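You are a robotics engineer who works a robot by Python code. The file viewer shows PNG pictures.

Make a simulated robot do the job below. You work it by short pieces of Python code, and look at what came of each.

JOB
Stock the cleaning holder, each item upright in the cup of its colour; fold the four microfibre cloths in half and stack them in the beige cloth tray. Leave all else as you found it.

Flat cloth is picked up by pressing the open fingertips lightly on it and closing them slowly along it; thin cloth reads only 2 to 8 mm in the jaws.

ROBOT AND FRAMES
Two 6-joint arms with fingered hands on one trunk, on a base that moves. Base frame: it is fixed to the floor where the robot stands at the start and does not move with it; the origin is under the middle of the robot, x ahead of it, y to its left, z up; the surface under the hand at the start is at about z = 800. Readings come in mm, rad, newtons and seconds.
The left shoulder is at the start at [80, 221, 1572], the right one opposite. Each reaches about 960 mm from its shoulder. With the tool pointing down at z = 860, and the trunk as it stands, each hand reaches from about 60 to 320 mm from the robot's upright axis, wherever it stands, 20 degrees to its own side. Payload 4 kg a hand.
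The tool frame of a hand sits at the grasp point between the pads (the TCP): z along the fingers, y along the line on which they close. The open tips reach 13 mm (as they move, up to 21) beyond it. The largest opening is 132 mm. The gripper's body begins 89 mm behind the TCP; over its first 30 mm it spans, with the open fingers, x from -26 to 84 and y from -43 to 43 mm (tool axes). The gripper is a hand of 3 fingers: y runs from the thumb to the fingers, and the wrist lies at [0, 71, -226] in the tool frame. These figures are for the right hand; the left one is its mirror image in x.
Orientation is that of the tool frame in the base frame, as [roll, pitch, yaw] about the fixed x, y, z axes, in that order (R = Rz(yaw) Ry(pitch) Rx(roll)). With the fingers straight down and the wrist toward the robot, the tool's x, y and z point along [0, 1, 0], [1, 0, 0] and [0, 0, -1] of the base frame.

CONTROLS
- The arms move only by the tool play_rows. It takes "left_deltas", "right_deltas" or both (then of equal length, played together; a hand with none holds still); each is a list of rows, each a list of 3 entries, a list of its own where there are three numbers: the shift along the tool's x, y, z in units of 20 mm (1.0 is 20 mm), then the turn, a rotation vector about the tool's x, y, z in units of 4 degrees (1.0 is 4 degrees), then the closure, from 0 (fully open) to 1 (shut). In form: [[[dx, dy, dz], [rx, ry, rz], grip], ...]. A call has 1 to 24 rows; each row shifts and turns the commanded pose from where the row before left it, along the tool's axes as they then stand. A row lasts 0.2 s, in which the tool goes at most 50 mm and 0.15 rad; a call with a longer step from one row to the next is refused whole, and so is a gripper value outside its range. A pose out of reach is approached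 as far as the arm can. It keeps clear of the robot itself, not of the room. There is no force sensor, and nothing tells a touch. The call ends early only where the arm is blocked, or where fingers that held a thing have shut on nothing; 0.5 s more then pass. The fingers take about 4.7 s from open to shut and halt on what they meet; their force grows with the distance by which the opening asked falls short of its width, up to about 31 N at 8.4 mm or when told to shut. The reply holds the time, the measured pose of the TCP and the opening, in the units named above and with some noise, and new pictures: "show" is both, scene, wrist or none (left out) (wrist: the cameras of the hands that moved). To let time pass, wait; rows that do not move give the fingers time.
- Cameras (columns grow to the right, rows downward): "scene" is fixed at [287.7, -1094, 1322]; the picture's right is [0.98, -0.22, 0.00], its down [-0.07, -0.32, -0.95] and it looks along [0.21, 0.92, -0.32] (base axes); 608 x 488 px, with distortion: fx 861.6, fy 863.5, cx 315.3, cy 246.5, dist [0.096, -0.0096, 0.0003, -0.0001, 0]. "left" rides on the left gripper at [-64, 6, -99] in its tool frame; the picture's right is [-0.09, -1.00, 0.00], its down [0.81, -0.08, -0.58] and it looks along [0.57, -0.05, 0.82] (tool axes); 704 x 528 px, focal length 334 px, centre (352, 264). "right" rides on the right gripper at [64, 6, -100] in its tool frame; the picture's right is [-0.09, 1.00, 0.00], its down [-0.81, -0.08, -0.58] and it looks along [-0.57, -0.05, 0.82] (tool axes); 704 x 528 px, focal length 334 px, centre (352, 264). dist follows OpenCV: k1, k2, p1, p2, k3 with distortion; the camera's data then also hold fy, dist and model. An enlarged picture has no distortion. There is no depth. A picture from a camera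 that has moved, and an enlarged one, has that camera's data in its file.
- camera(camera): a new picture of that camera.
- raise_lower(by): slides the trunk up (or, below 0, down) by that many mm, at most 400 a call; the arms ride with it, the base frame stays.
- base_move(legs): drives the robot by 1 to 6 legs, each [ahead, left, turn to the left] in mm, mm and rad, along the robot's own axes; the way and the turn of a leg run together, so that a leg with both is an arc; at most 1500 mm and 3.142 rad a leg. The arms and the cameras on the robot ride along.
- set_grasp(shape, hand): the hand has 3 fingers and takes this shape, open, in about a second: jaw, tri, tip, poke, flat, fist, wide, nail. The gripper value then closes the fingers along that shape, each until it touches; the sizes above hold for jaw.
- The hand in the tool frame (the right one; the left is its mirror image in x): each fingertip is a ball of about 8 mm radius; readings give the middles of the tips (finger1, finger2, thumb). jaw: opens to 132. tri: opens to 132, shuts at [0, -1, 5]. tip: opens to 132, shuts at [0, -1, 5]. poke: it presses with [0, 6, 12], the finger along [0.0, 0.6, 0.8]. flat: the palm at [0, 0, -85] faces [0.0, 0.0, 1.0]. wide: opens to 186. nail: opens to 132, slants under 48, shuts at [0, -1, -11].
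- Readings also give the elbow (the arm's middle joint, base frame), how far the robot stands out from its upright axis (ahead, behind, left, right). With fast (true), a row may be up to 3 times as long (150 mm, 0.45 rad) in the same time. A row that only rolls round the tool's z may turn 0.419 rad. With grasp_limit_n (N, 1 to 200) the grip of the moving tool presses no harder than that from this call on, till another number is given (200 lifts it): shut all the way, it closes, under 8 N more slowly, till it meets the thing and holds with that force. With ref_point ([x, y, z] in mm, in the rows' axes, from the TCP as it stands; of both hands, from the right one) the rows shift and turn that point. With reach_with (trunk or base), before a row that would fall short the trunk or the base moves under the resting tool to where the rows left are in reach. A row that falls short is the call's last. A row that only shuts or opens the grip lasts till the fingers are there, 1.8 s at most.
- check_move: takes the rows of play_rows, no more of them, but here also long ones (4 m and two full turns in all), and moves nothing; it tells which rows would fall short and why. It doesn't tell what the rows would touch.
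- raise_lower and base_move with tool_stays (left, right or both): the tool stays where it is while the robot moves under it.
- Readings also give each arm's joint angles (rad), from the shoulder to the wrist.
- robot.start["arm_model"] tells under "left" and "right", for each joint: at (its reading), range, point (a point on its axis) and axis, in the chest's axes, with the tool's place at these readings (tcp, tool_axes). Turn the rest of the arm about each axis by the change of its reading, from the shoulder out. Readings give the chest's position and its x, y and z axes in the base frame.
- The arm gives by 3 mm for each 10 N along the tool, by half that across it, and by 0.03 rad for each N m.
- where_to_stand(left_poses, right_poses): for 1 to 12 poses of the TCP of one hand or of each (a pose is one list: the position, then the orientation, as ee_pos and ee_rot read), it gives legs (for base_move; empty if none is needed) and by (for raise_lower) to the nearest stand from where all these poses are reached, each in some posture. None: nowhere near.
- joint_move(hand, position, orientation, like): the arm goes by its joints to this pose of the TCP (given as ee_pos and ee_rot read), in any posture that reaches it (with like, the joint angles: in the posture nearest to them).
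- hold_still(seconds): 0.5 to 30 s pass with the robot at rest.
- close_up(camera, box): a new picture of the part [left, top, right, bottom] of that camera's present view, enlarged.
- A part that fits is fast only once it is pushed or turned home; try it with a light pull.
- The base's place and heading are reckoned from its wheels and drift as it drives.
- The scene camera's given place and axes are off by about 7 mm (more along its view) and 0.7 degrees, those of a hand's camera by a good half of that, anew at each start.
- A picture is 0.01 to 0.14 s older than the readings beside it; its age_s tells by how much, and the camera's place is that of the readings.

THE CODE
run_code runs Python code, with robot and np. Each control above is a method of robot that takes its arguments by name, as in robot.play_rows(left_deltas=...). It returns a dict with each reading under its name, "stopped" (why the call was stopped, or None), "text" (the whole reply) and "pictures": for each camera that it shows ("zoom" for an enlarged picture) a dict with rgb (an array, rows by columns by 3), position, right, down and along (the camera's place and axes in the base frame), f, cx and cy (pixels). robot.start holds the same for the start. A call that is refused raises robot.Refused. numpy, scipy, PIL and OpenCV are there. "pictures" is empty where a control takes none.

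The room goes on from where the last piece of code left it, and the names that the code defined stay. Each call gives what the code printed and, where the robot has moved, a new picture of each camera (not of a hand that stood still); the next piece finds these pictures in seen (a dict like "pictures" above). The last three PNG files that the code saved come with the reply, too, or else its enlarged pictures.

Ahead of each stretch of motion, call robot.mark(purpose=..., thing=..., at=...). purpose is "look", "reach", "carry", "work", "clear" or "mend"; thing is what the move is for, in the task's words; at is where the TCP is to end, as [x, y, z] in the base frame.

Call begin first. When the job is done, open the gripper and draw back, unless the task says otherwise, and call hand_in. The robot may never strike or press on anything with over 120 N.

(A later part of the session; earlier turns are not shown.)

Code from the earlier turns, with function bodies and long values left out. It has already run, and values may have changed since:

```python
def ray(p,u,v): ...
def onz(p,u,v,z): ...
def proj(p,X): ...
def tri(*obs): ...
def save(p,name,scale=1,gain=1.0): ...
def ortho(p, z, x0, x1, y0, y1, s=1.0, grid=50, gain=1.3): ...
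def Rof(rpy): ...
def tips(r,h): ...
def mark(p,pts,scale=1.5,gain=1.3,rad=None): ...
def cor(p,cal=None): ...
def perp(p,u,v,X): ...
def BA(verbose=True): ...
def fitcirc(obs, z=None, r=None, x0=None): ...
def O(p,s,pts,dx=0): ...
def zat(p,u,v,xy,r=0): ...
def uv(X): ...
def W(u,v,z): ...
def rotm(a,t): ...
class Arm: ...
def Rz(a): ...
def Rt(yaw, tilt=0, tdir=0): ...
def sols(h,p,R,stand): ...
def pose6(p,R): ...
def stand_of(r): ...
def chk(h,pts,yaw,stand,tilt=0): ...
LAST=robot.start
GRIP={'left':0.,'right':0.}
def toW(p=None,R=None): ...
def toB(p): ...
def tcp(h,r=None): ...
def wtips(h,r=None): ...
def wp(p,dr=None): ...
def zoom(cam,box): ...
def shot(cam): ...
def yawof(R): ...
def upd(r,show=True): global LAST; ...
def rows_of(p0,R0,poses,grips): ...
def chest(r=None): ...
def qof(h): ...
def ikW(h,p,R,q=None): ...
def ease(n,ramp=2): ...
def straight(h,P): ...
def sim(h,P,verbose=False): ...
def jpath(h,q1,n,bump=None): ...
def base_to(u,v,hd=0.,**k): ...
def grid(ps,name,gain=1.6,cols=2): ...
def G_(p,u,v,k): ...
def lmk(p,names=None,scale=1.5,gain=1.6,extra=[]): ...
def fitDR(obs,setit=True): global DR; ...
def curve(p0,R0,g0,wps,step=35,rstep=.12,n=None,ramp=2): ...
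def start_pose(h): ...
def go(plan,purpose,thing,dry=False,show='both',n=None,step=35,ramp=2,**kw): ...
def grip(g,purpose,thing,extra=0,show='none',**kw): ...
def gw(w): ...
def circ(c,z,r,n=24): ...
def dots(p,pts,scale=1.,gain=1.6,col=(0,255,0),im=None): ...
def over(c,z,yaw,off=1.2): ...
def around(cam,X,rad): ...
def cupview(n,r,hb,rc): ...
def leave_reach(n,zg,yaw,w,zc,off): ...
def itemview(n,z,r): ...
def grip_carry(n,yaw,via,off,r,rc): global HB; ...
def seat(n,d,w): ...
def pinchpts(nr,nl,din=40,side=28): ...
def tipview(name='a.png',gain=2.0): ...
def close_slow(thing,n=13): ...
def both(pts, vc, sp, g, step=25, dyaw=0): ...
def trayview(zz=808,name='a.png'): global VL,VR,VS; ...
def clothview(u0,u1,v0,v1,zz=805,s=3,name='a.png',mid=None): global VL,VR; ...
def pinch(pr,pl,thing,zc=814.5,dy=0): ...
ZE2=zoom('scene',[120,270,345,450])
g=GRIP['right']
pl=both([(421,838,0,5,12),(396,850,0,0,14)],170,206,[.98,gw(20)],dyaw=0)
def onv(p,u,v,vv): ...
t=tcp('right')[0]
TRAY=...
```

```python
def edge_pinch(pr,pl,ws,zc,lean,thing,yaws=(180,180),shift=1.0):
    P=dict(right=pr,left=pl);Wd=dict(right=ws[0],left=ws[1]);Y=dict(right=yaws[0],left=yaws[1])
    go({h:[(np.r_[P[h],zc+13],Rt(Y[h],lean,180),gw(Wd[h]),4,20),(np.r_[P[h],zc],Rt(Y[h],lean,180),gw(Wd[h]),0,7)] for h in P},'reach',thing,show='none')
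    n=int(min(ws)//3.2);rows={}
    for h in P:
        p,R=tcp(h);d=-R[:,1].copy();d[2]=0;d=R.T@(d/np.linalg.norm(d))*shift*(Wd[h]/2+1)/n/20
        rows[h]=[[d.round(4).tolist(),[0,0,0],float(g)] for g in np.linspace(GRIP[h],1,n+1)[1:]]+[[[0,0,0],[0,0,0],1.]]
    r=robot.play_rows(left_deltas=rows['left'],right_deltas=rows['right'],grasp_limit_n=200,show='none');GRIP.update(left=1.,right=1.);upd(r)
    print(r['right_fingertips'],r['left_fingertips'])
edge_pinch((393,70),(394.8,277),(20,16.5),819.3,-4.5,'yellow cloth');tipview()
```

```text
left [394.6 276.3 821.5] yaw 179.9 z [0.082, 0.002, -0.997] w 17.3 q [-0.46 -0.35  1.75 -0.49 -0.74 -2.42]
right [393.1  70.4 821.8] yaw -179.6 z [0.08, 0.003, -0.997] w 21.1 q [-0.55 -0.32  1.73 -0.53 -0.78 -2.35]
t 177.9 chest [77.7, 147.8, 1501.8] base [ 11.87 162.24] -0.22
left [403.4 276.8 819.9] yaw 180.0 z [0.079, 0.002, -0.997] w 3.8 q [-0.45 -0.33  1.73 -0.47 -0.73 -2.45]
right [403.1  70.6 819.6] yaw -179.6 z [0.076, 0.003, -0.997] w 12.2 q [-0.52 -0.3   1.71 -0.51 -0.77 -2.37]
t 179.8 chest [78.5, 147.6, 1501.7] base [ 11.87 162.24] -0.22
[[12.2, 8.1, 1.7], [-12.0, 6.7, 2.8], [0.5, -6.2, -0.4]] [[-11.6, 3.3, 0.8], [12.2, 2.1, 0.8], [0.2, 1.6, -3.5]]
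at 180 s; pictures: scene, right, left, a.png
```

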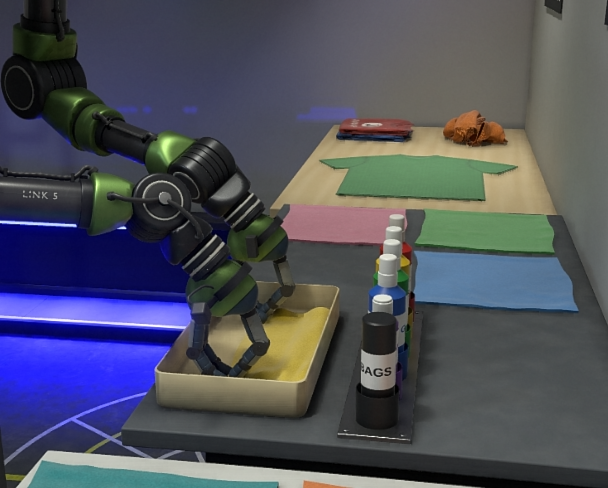

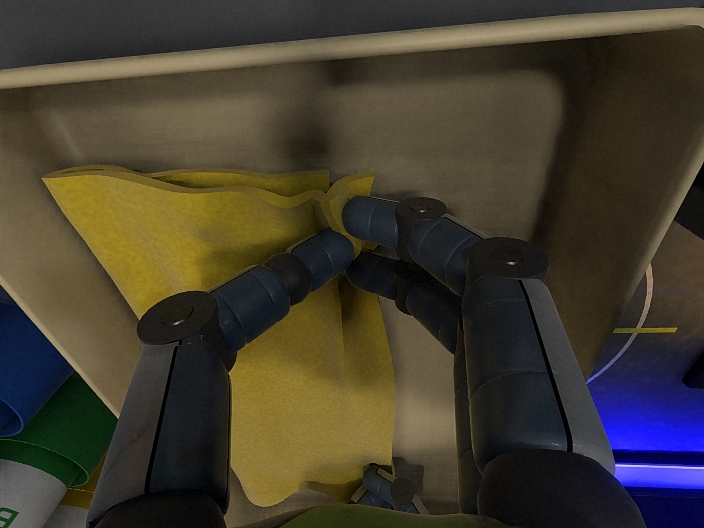

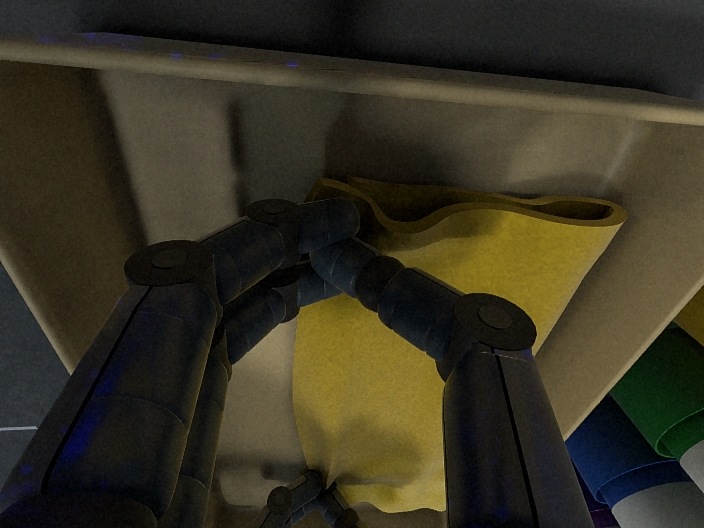

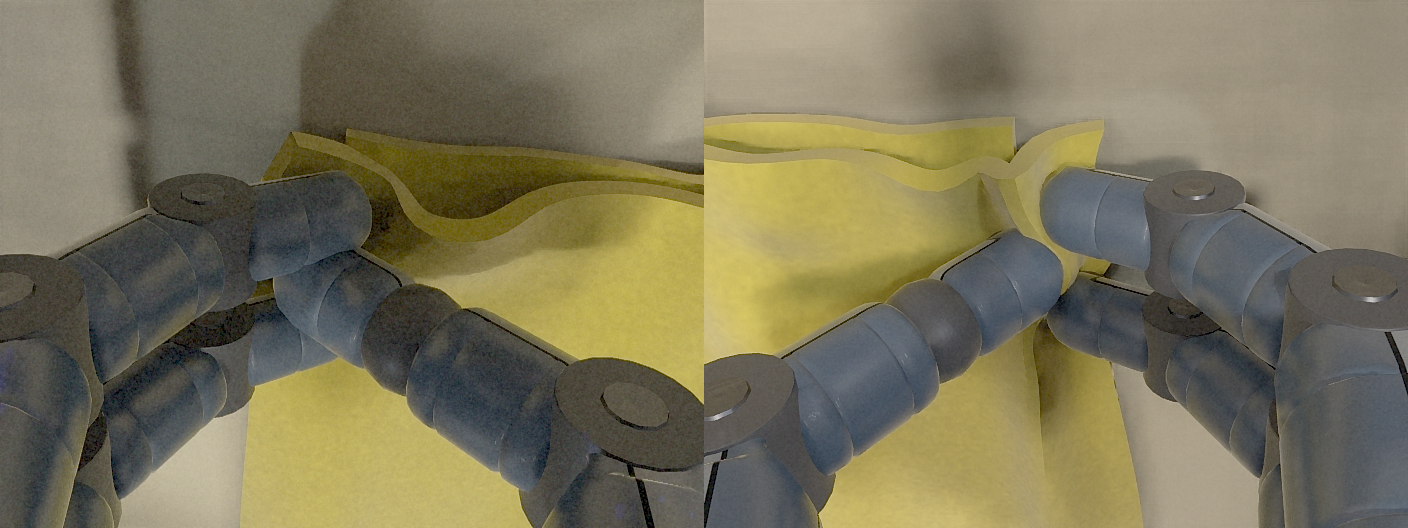

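```python
p,R=tcp('left')
go({'left':[(p+[0,0,16],R,1,0,8)]},'mend','yellow cloth',show='none');tipview();print(LAST['left_fingertips'])
VL=shot('left');save(ortho(wp(VL),809,350,470,230,330,6,10,1.9),'b.png')
```

```text
STOPPED stopped in row 2 (left hand): the held thing left the tool; the commanded pose is now the measured one
left [403.8 276.8 835.4] yaw 180.0 z [0.079, 0.002, -0.997] w 0.0 q [-0.45 -0.34  1.78 -0.45 -0.77 -2.48]
right [403.9  70.5 819.5] yaw -179.6 z [0.076, 0.001, -0.997] w 12.2 q [-0.52 -0.3   1.71 -0.51 -0.77 -2.38]
t 180.9 chest [78.8, 147.6, 1501.7] base [ 11.87 162.24] -0.22
[[-12.1, 2.8, 5.7], [12.1, 4.2, 6.0], [-0.3, -1.1, 3.0]]
at 181 s; pictures: scene, left, a.png, b.png
```

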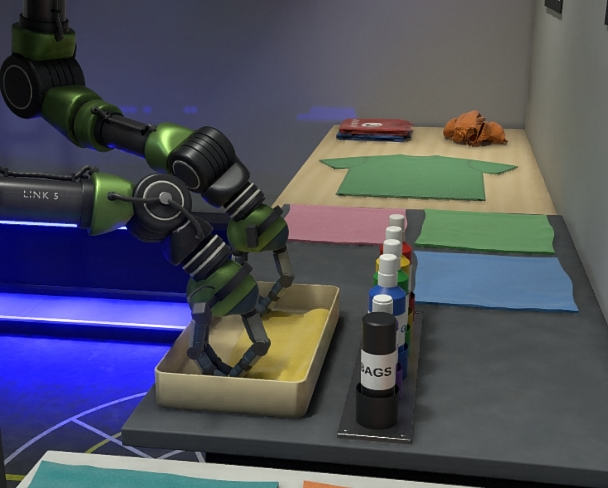

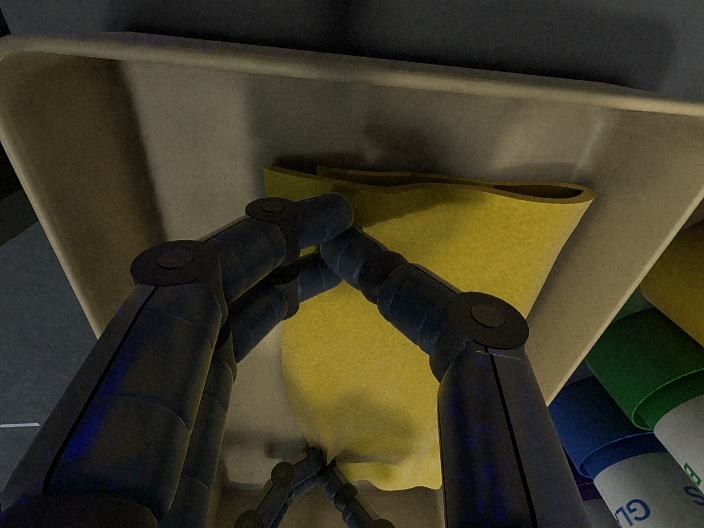

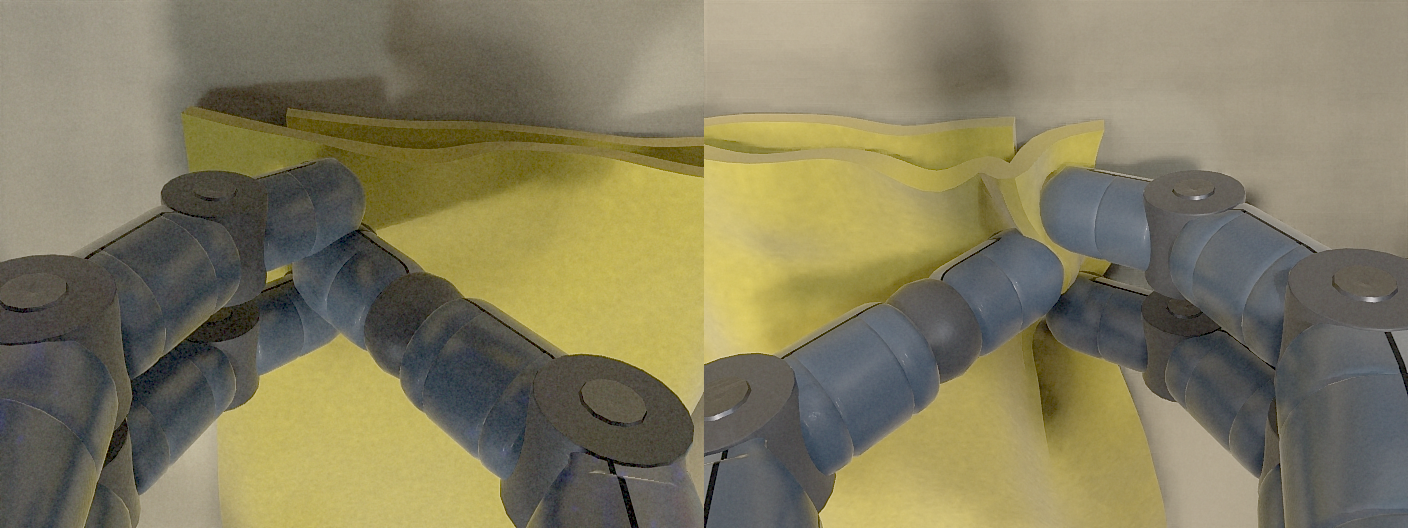

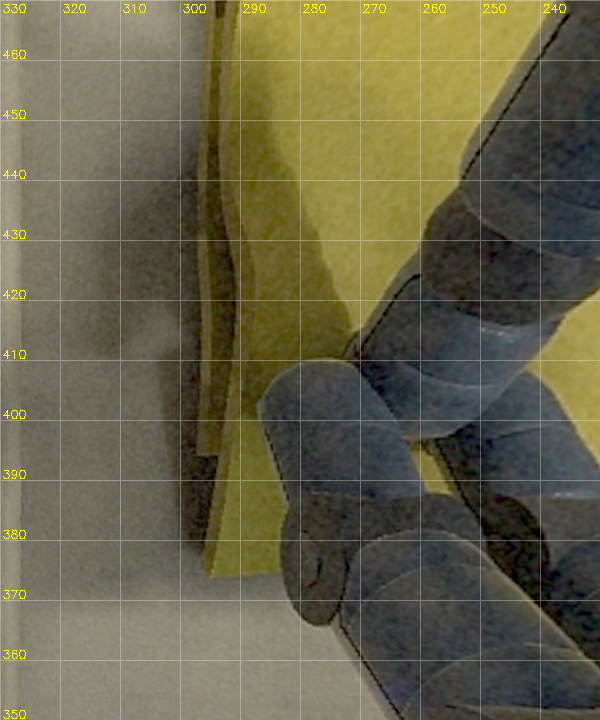

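```python
def edge_pinch(P,Wd,zc,lean,thing,Y=None,shift=1.0,purpose='reach',pre=None):
    Y=Y or {h:180 for h in P}
    go({h:(pre or [])+[(np.r_[P[h],zc+13],Rt(Y[h],lean,180),gw(Wd),4,20),(np.r_[P[h],zc],Rt(Y[h],lean,180),gw(Wd),0,7)] for h in P},purpose,thing,show='none')
    n=int(Wd//3.2);rows={}
    for h in P:
        p,R=tcp(h);d=-R[:,1].copy();d[2]=0;d=R.T@(d/np.linalg.norm(d))*shift*(Wd/2+1)/n/20
        rows[h+'_deltas']=[[d.round(4).tolist(),[0,0,0],float(g)] for g in np.linspace(GRIP[h],1,n+1)[1:]]+[[[0,0,0],[0,0,0],1.]]
    r=robot.play_rows(**rows,grasp_limit_n=200,show='none');GRIP.update({h:1. for h in P});upd(r)
    print(r['right_fingertips'],r['left_fingertips'])
GRIP['left']=1.
edge_pinch({'left':(396.5,272)},23,819.0,-4.5,'yellow cloth',purpose='mend');tipview()
```

```text
left [396.2 271.7 822.2] yaw 180.0 z [0.081, 0.002, -0.997] w 21.4 q [-0.48 -0.34  1.74 -0.5  -0.75 -2.41]
right [403.5  70.6 819.6] yaw -179.6 z [0.077, 0.001, -0.997] w 12.2 q [-0.52 -0.29  1.7  -0.51 -0.77 -2.38]
t 184.9 chest [77.8, 147.9, 1501.9] base [ 11.87 162.24] -0.22
left [409.  272.  820.3] yaw 179.9 z [0.079, 0.002, -0.997] w 12.2 q [-0.45 -0.31  1.72 -0.48 -0.74 -2.44]
right [403.9  70.6 819.6] yaw -179.6 z [0.077, 0.003, -0.997] w 12.2 q [-0.52 -0.3   1.71 -0.51 -0.77 -2.38]
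t 186.9 chest [78.5, 147.6, 1501.7] base [ 11.87 162.24] -0.22
[[12.2, 8.1, 1.7], [-12.0, 5.8, 2.0], [0.5, -6.2, -0.4]] [[-12.2, 8.2, 2.6], [12.1, 7.0, 2.4], [0.1, -5.3, 0.2]]
at 187 s; pictures: scene, left, a.png
```

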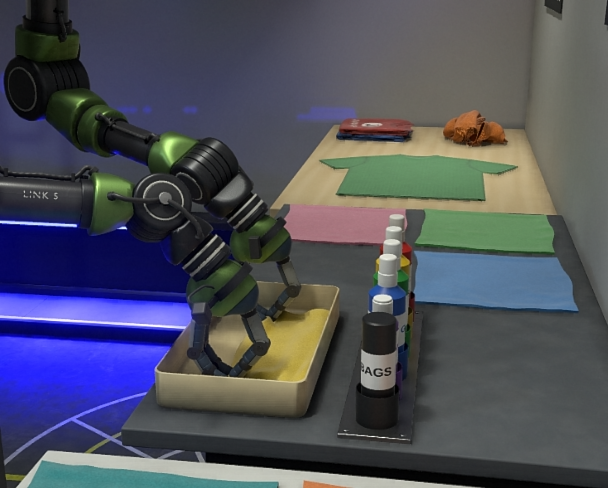

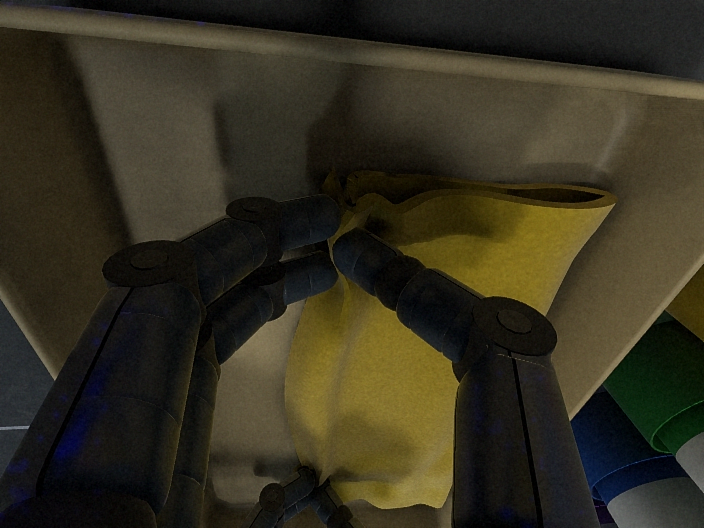

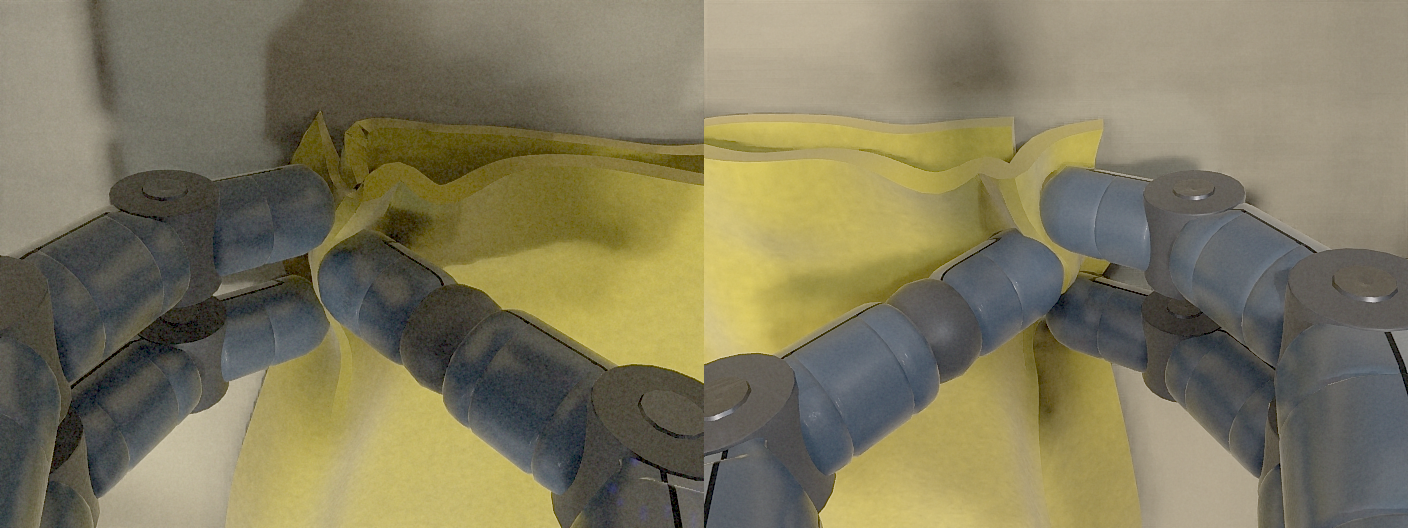

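```python
SP=202
pl=both([(407,840,-2,8,10),(425,885,0,0,18)],171,SP,1,dyaw=0)
go(pl,'mend','yellow cloth',show='none');trayview(808)
```

```text
left [424.6 272.5 883.8] yaw 180.0 z [-0.004, 0.002, -1.0] w 10.6 q [-0.4  -0.26  1.89 -0.3  -0.99 -2.65]
right [425.5  69.6 884.9] yaw 180.0 z [-0.0, 0.0, -1.0] w 11.8 q [-0.46 -0.24  1.87 -0.34 -1.01 -2.6 ]
t 189.3 chest [79.3, 147.3, 1501.7] base [ 11.87 162.24] -0.22
at 189 s; pictures: scene, right, left, a.png, b.png
```

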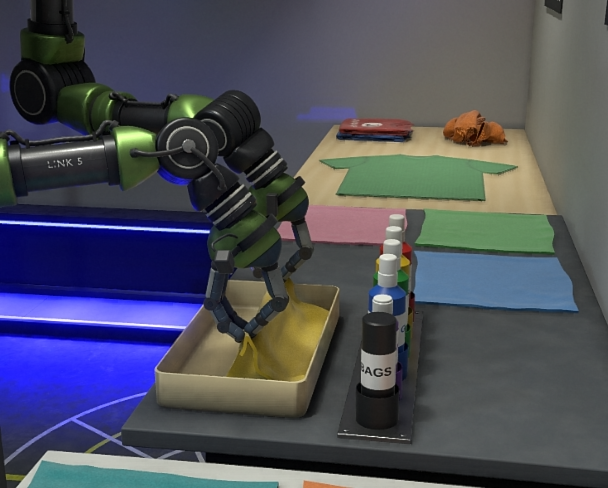

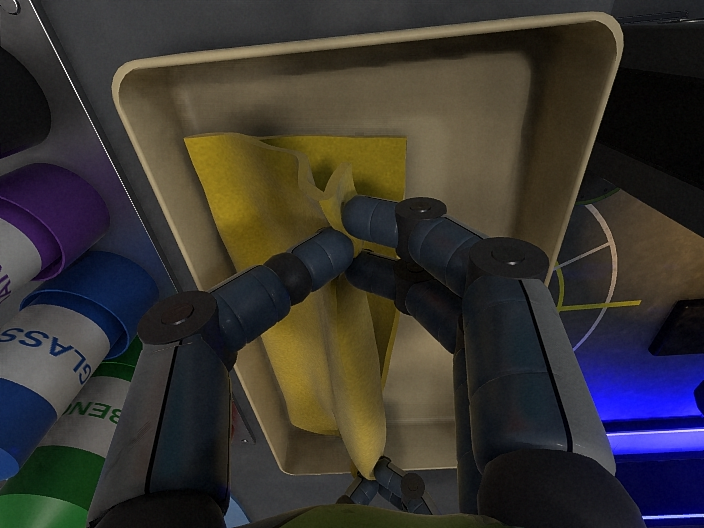

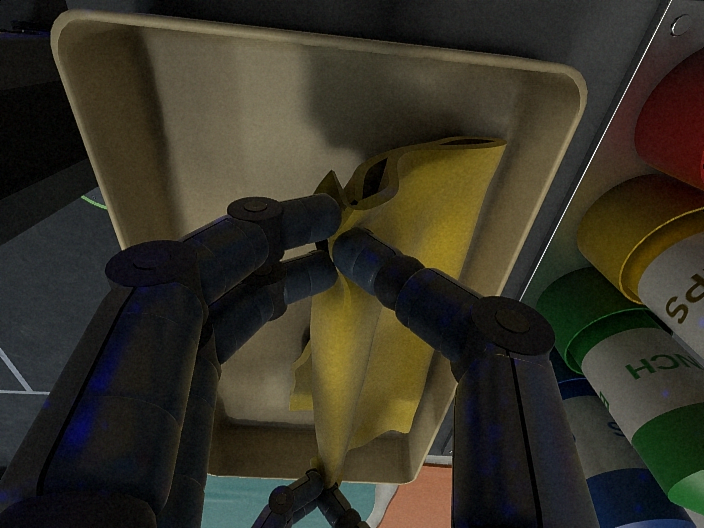

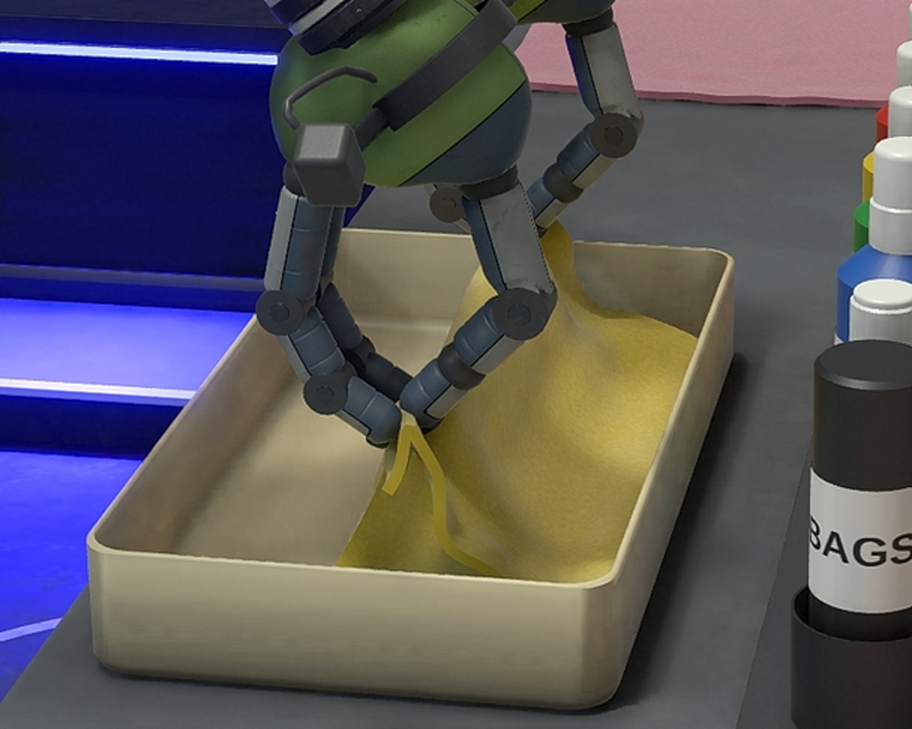

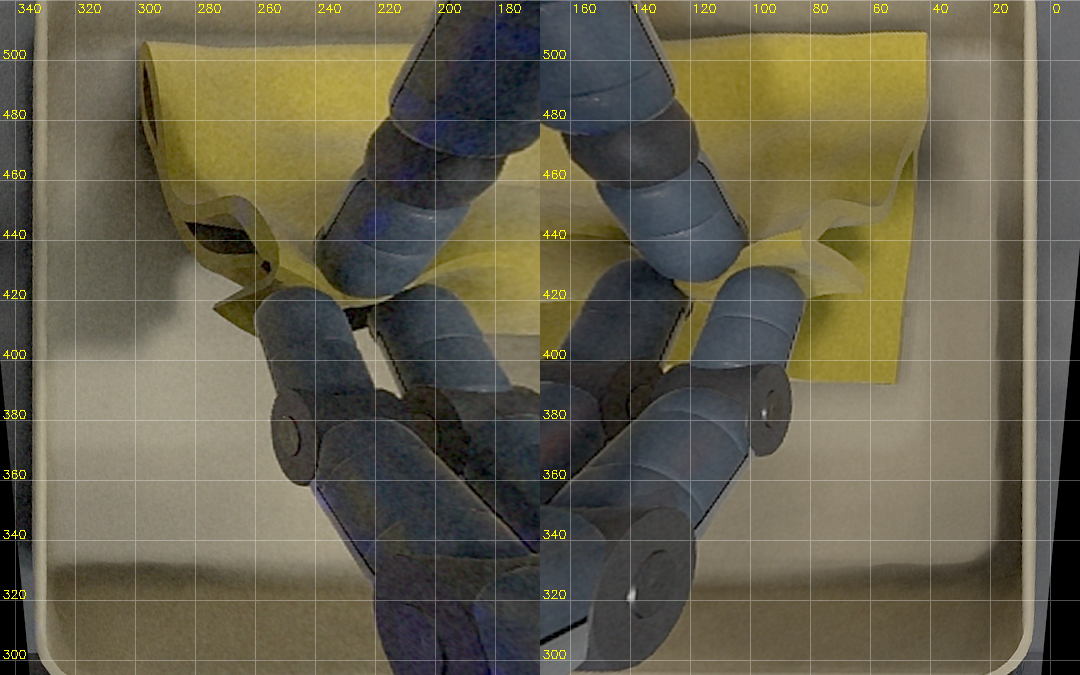

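```python
print(tcp('right')[0],tcp('left')[0],GRIP,LAST['time_s'])
R=Rt(180,4,180)
go({'right':[(np.array([476,70,928.]),R,1,10,18),(np.array([486,70,906.]),R,1,0,10)],'left':[(np.array([452,270,900.]),R,1,10,18),(np.array([455,270,888.]),R,1,0,10)]},'mend','yellow cloth',show='none');trayview(808)
```

```text
[425.49  69.58 884.9 ] [424.63 272.51 883.8 ] {'left': 1.0, 'right': 1.0} 189.3
left [455.6 269.7 888.3] yaw 179.9 z [-0.065, -0.009, -0.998] w 10.6 q [-0.35 -0.15  1.81 -0.23 -1.06 -2.74]
right [486.1  70.  906.4] yaw 179.9 z [-0.069, -0.003, -0.998] w 11.8 q [-0.37 -0.05  1.77 -0.24 -1.13 -2.74]
t 191.7 chest [79.9, 147.2, 1501.7] base [ 11.87 162.24] -0.22
at 192 s; pictures: scene, right, left, a.png, b.png
```

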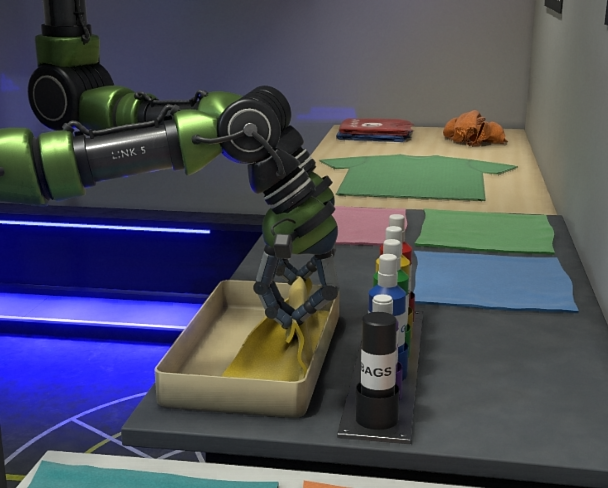

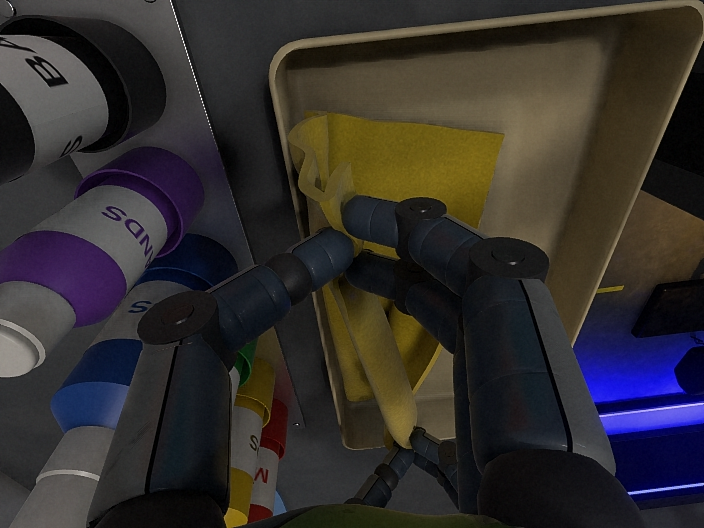

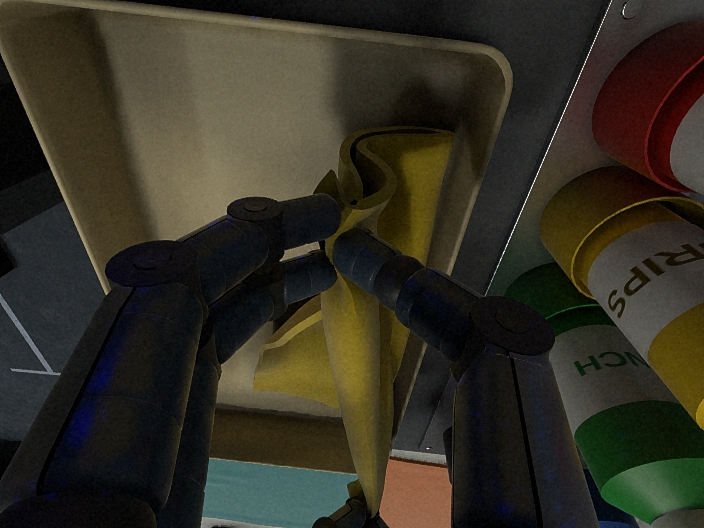

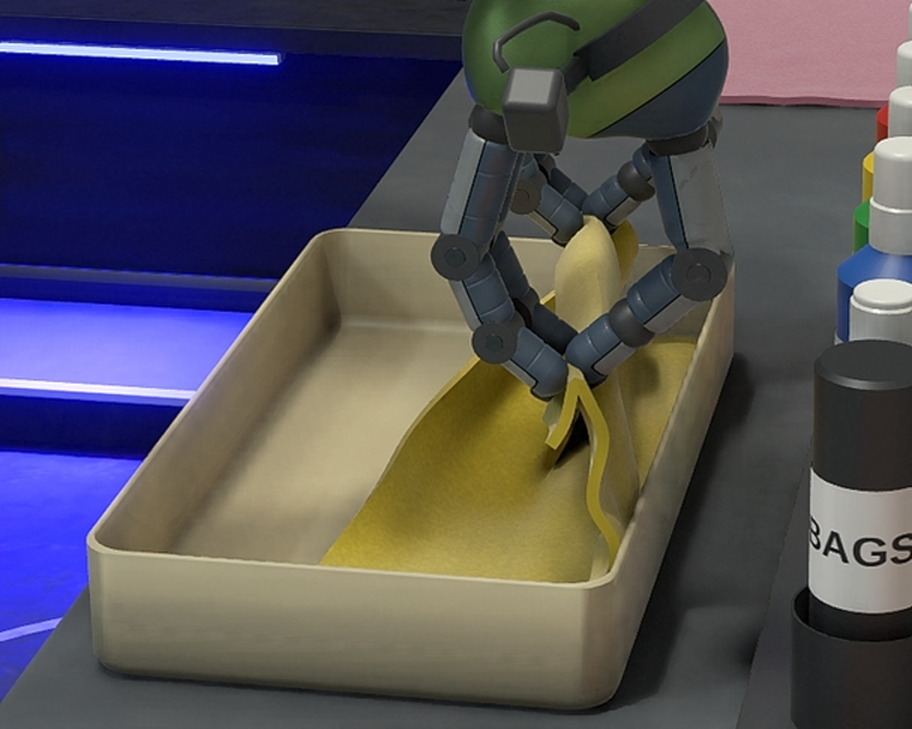

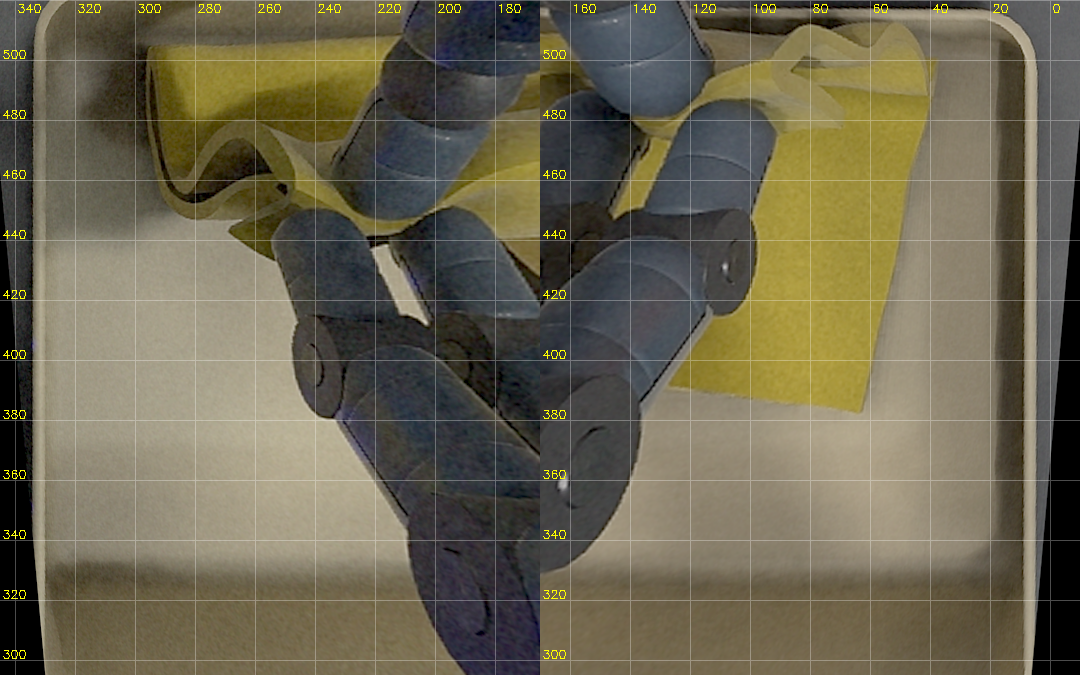

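```python
R=Rt(180,6,180);R2=Rt(180,10,180)
go({'right':[(np.array([435,70,878.]),R,1,25,16),(np.array([400,70,834.]),R2,1,0,13)],'left':[(np.array([418,273,855.]),R,1,20,16),(np.array([398,273,830.]),R2,1,0,13)]},'mend','yellow cloth',show='none');trayview(808)
```

```text
left [398.3 273.4 830.1] yaw 180.0 z [-0.172, 0.0, -0.985] w 10.2 q [-0.38 -0.22  1.72 -0.22 -1.02 -2.69]
right [400.1  69.4 834.1] yaw 179.8 z [-0.176, 0.001, -0.984] w 11.8 q [-0.43 -0.19  1.71 -0.25 -1.04 -2.63]
t 194.3 chest [79.5, 147.3, 1501.7] base [ 11.87 162.24] -0.22
at 194 s; pictures: scene, right, left, a.png, b.png
```

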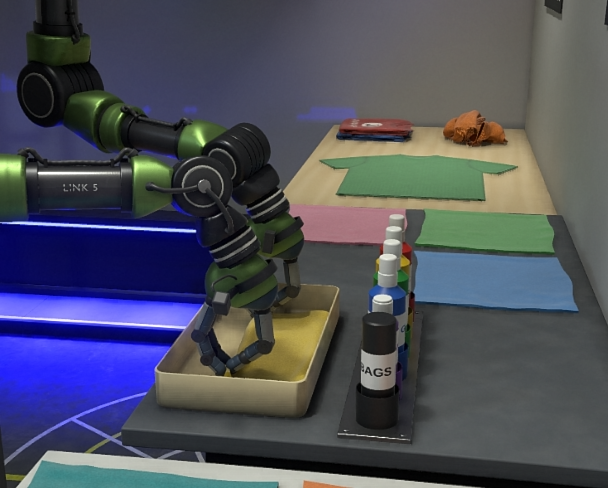

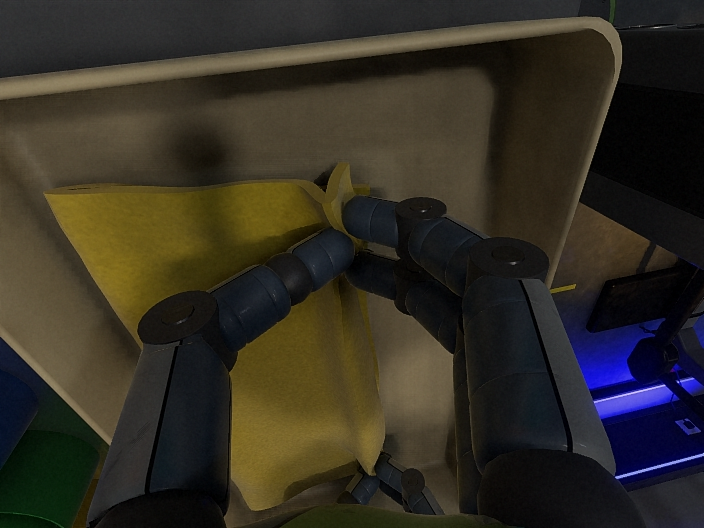

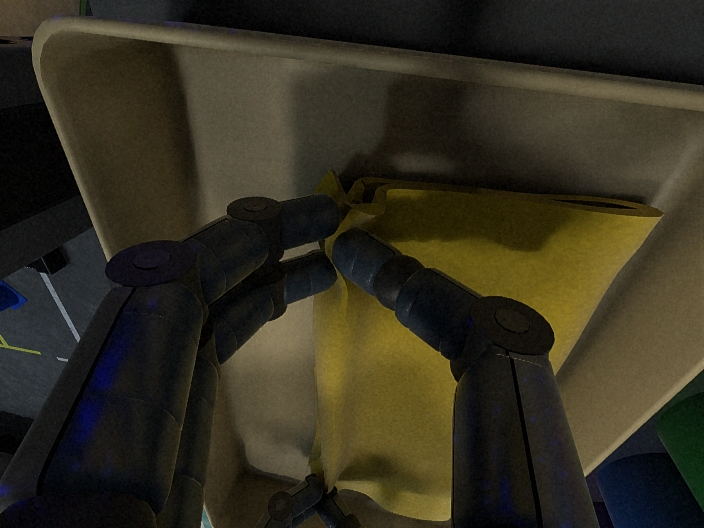

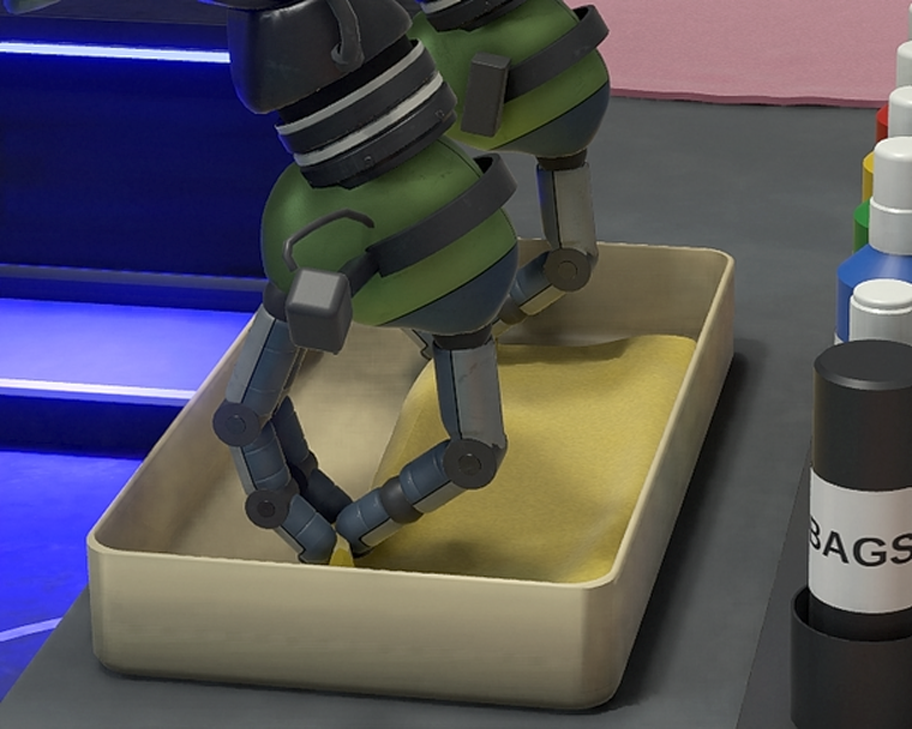

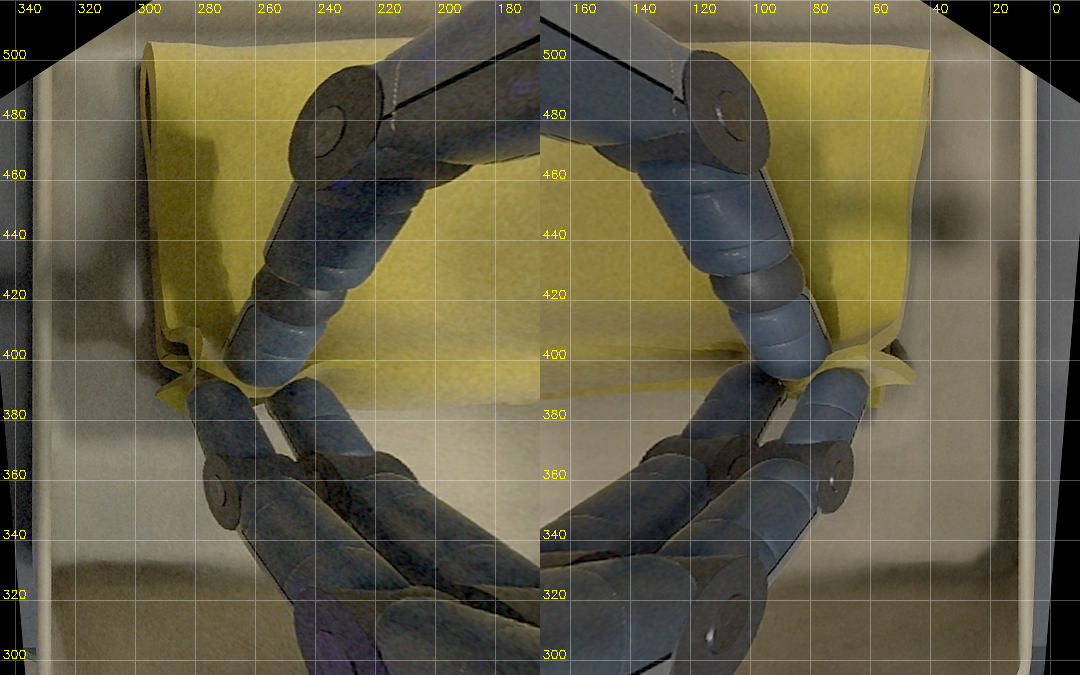

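```python
grip({'left':gw(22),'right':gw(22)},'clear','yellow cloth')
pl=both([(400,862,8,15,14),(415,925,0,0,26)],171,204,gw(23),dyaw=0)
go(pl,'clear','yellow cloth',show='none');trayview(810)
```

```text
left [398.  273.7 830.1] yaw 180.0 z [-0.172, 0.0, -0.985] w 23.0 q [-0.38 -0.22  1.72 -0.22 -1.02 -2.69]
right [399.9  69.1 834.1] yaw 179.9 z [-0.176, 0.0, -0.984] w 23.0 q [-0.43 -0.19  1.71 -0.24 -1.04 -2.63]
t 195.2 chest [79.3, 147.3, 1501.7] base [ 11.87 162.24] -0.22
left [415.7 272.3 924.7] yaw 180.0 z [-0.007, 0.002, -1.0] w 23.0 q [-0.41 -0.28  2.02 -0.29 -1.11 -2.68]
right [414.4  69.5 924.9] yaw -179.8 z [-0.004, 0.002, -1.0] w 23.4 q [-0.47 -0.26  2.01 -0.32 -1.12 -2.63]
t 197.1 chest [79.2, 147.4, 1501.7] base [ 11.87 162.24] -0.22
at 197 s; pictures: scene, right, left, a.png, b.png
```

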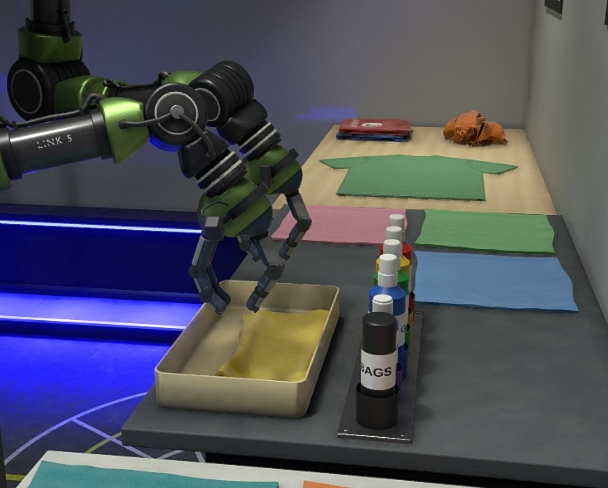

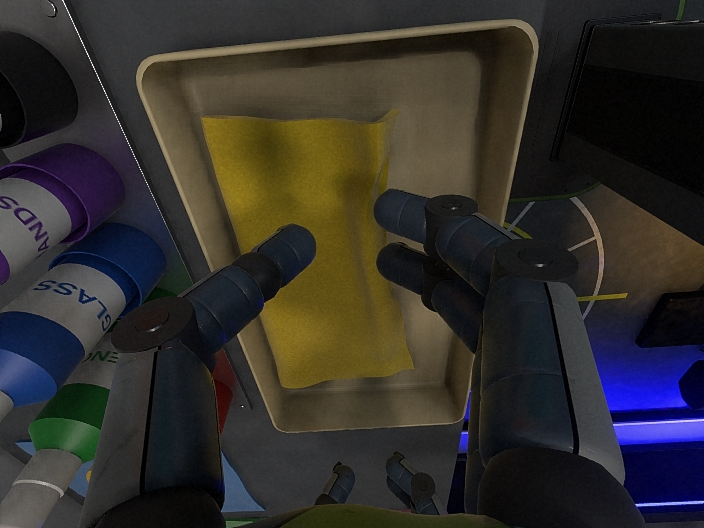

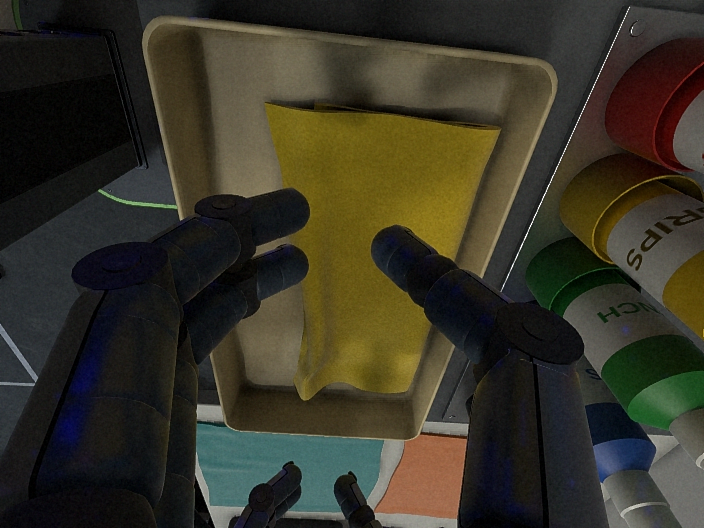

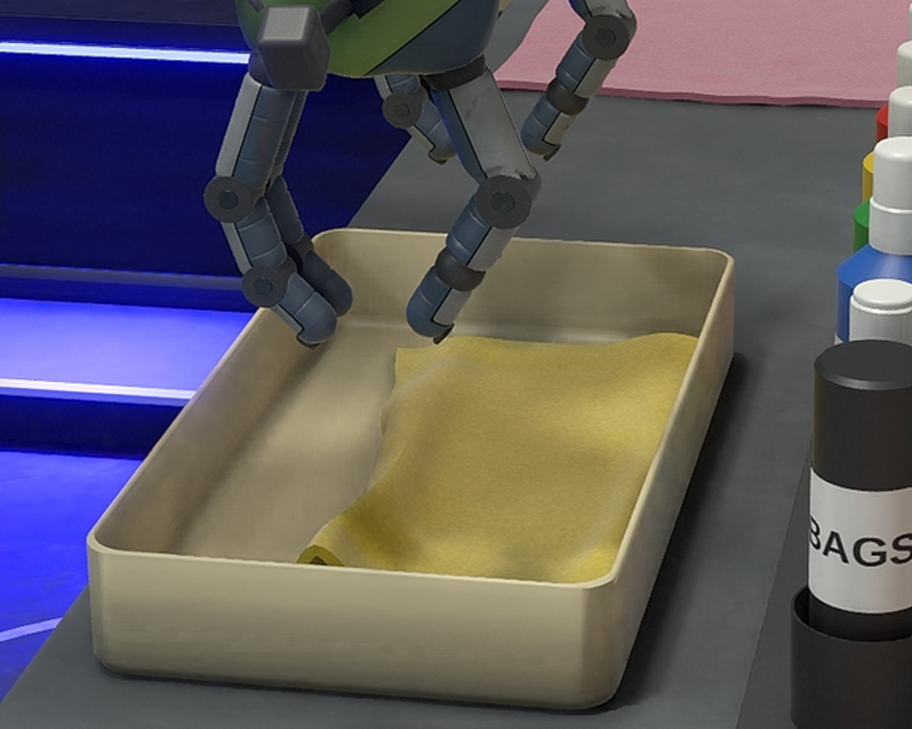

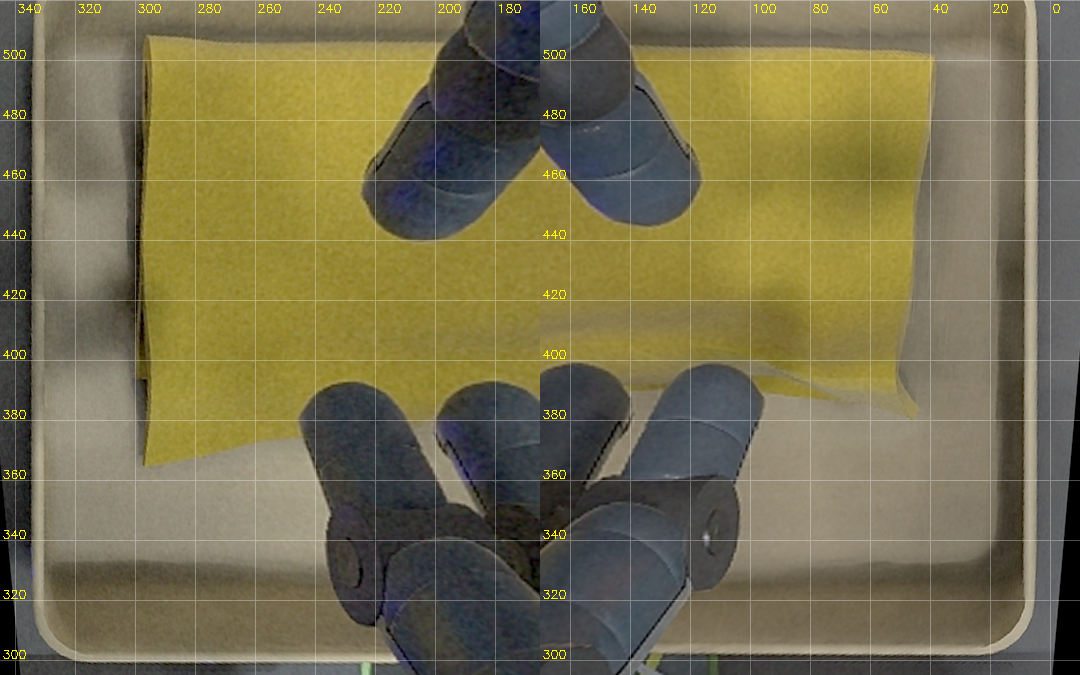

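```python
zr=zoom('right',[330,85,450,175]);zl=zoom('left',[240,70,360,160]);zl2=zoom('left',[260,320,380,410]);zs=zoom('scene',[195,335,275,399])
grid([zl,zr,zl2,zs],'a.png',1.8)
```

```text
at 197 s; pictures: a.png
```

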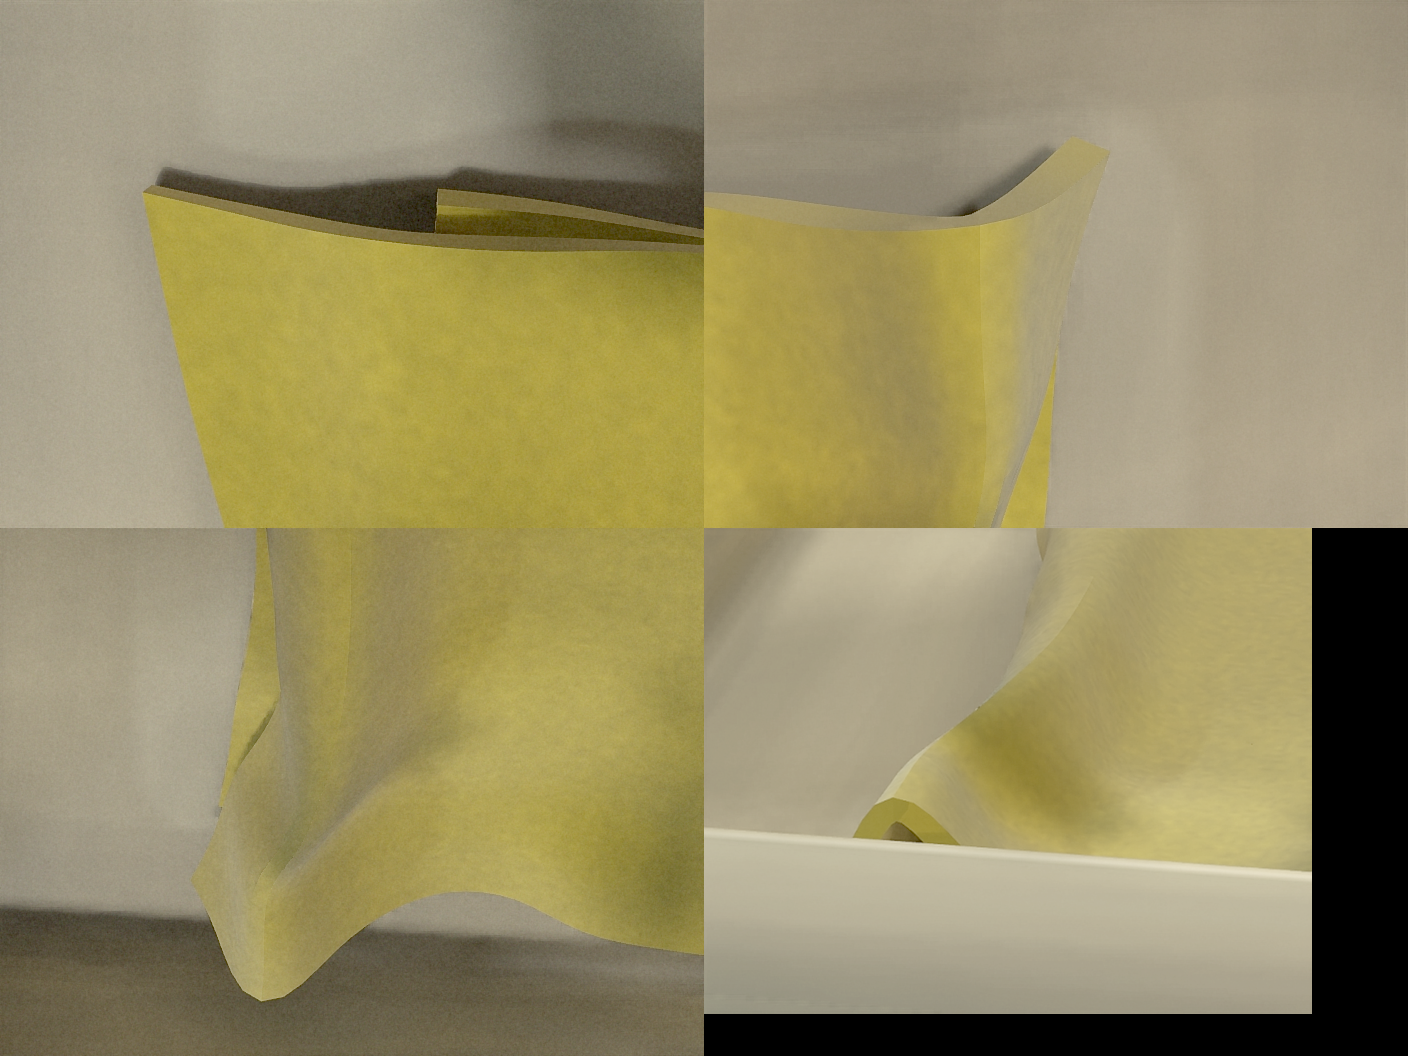

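```python
print(tri((wp(zs),893-704,798-528),(wp(zl2),265,1000-528),(wp(zr),1010-704,225)))
print(tri((wp(zr),1108-704,152),(wp(zl2),192,880-528)))
print(tri((wp(zs),1030-704,668-528),(wp(zl2),345,700-528)))
print(onz(wp(zl),143,193,808),onz(wp(zl),437,205,807),onz(wp(zl),225,527,808))
```

```text
(array([394.51,  45.33, 839.83]), [0.6, 1.5, 2.0])
(array([380.76,  44.27, 817.5 ]), [0.0, 0.0])
(array([403.96, 110.37, 833.36]), [2.0, 2.0])
[364.16 296.14 808.  ] [393.88 297.7  807.  ] [371.42 262.69 808.  ]
at 197 s; pictures: none, as the robot has not moved
```

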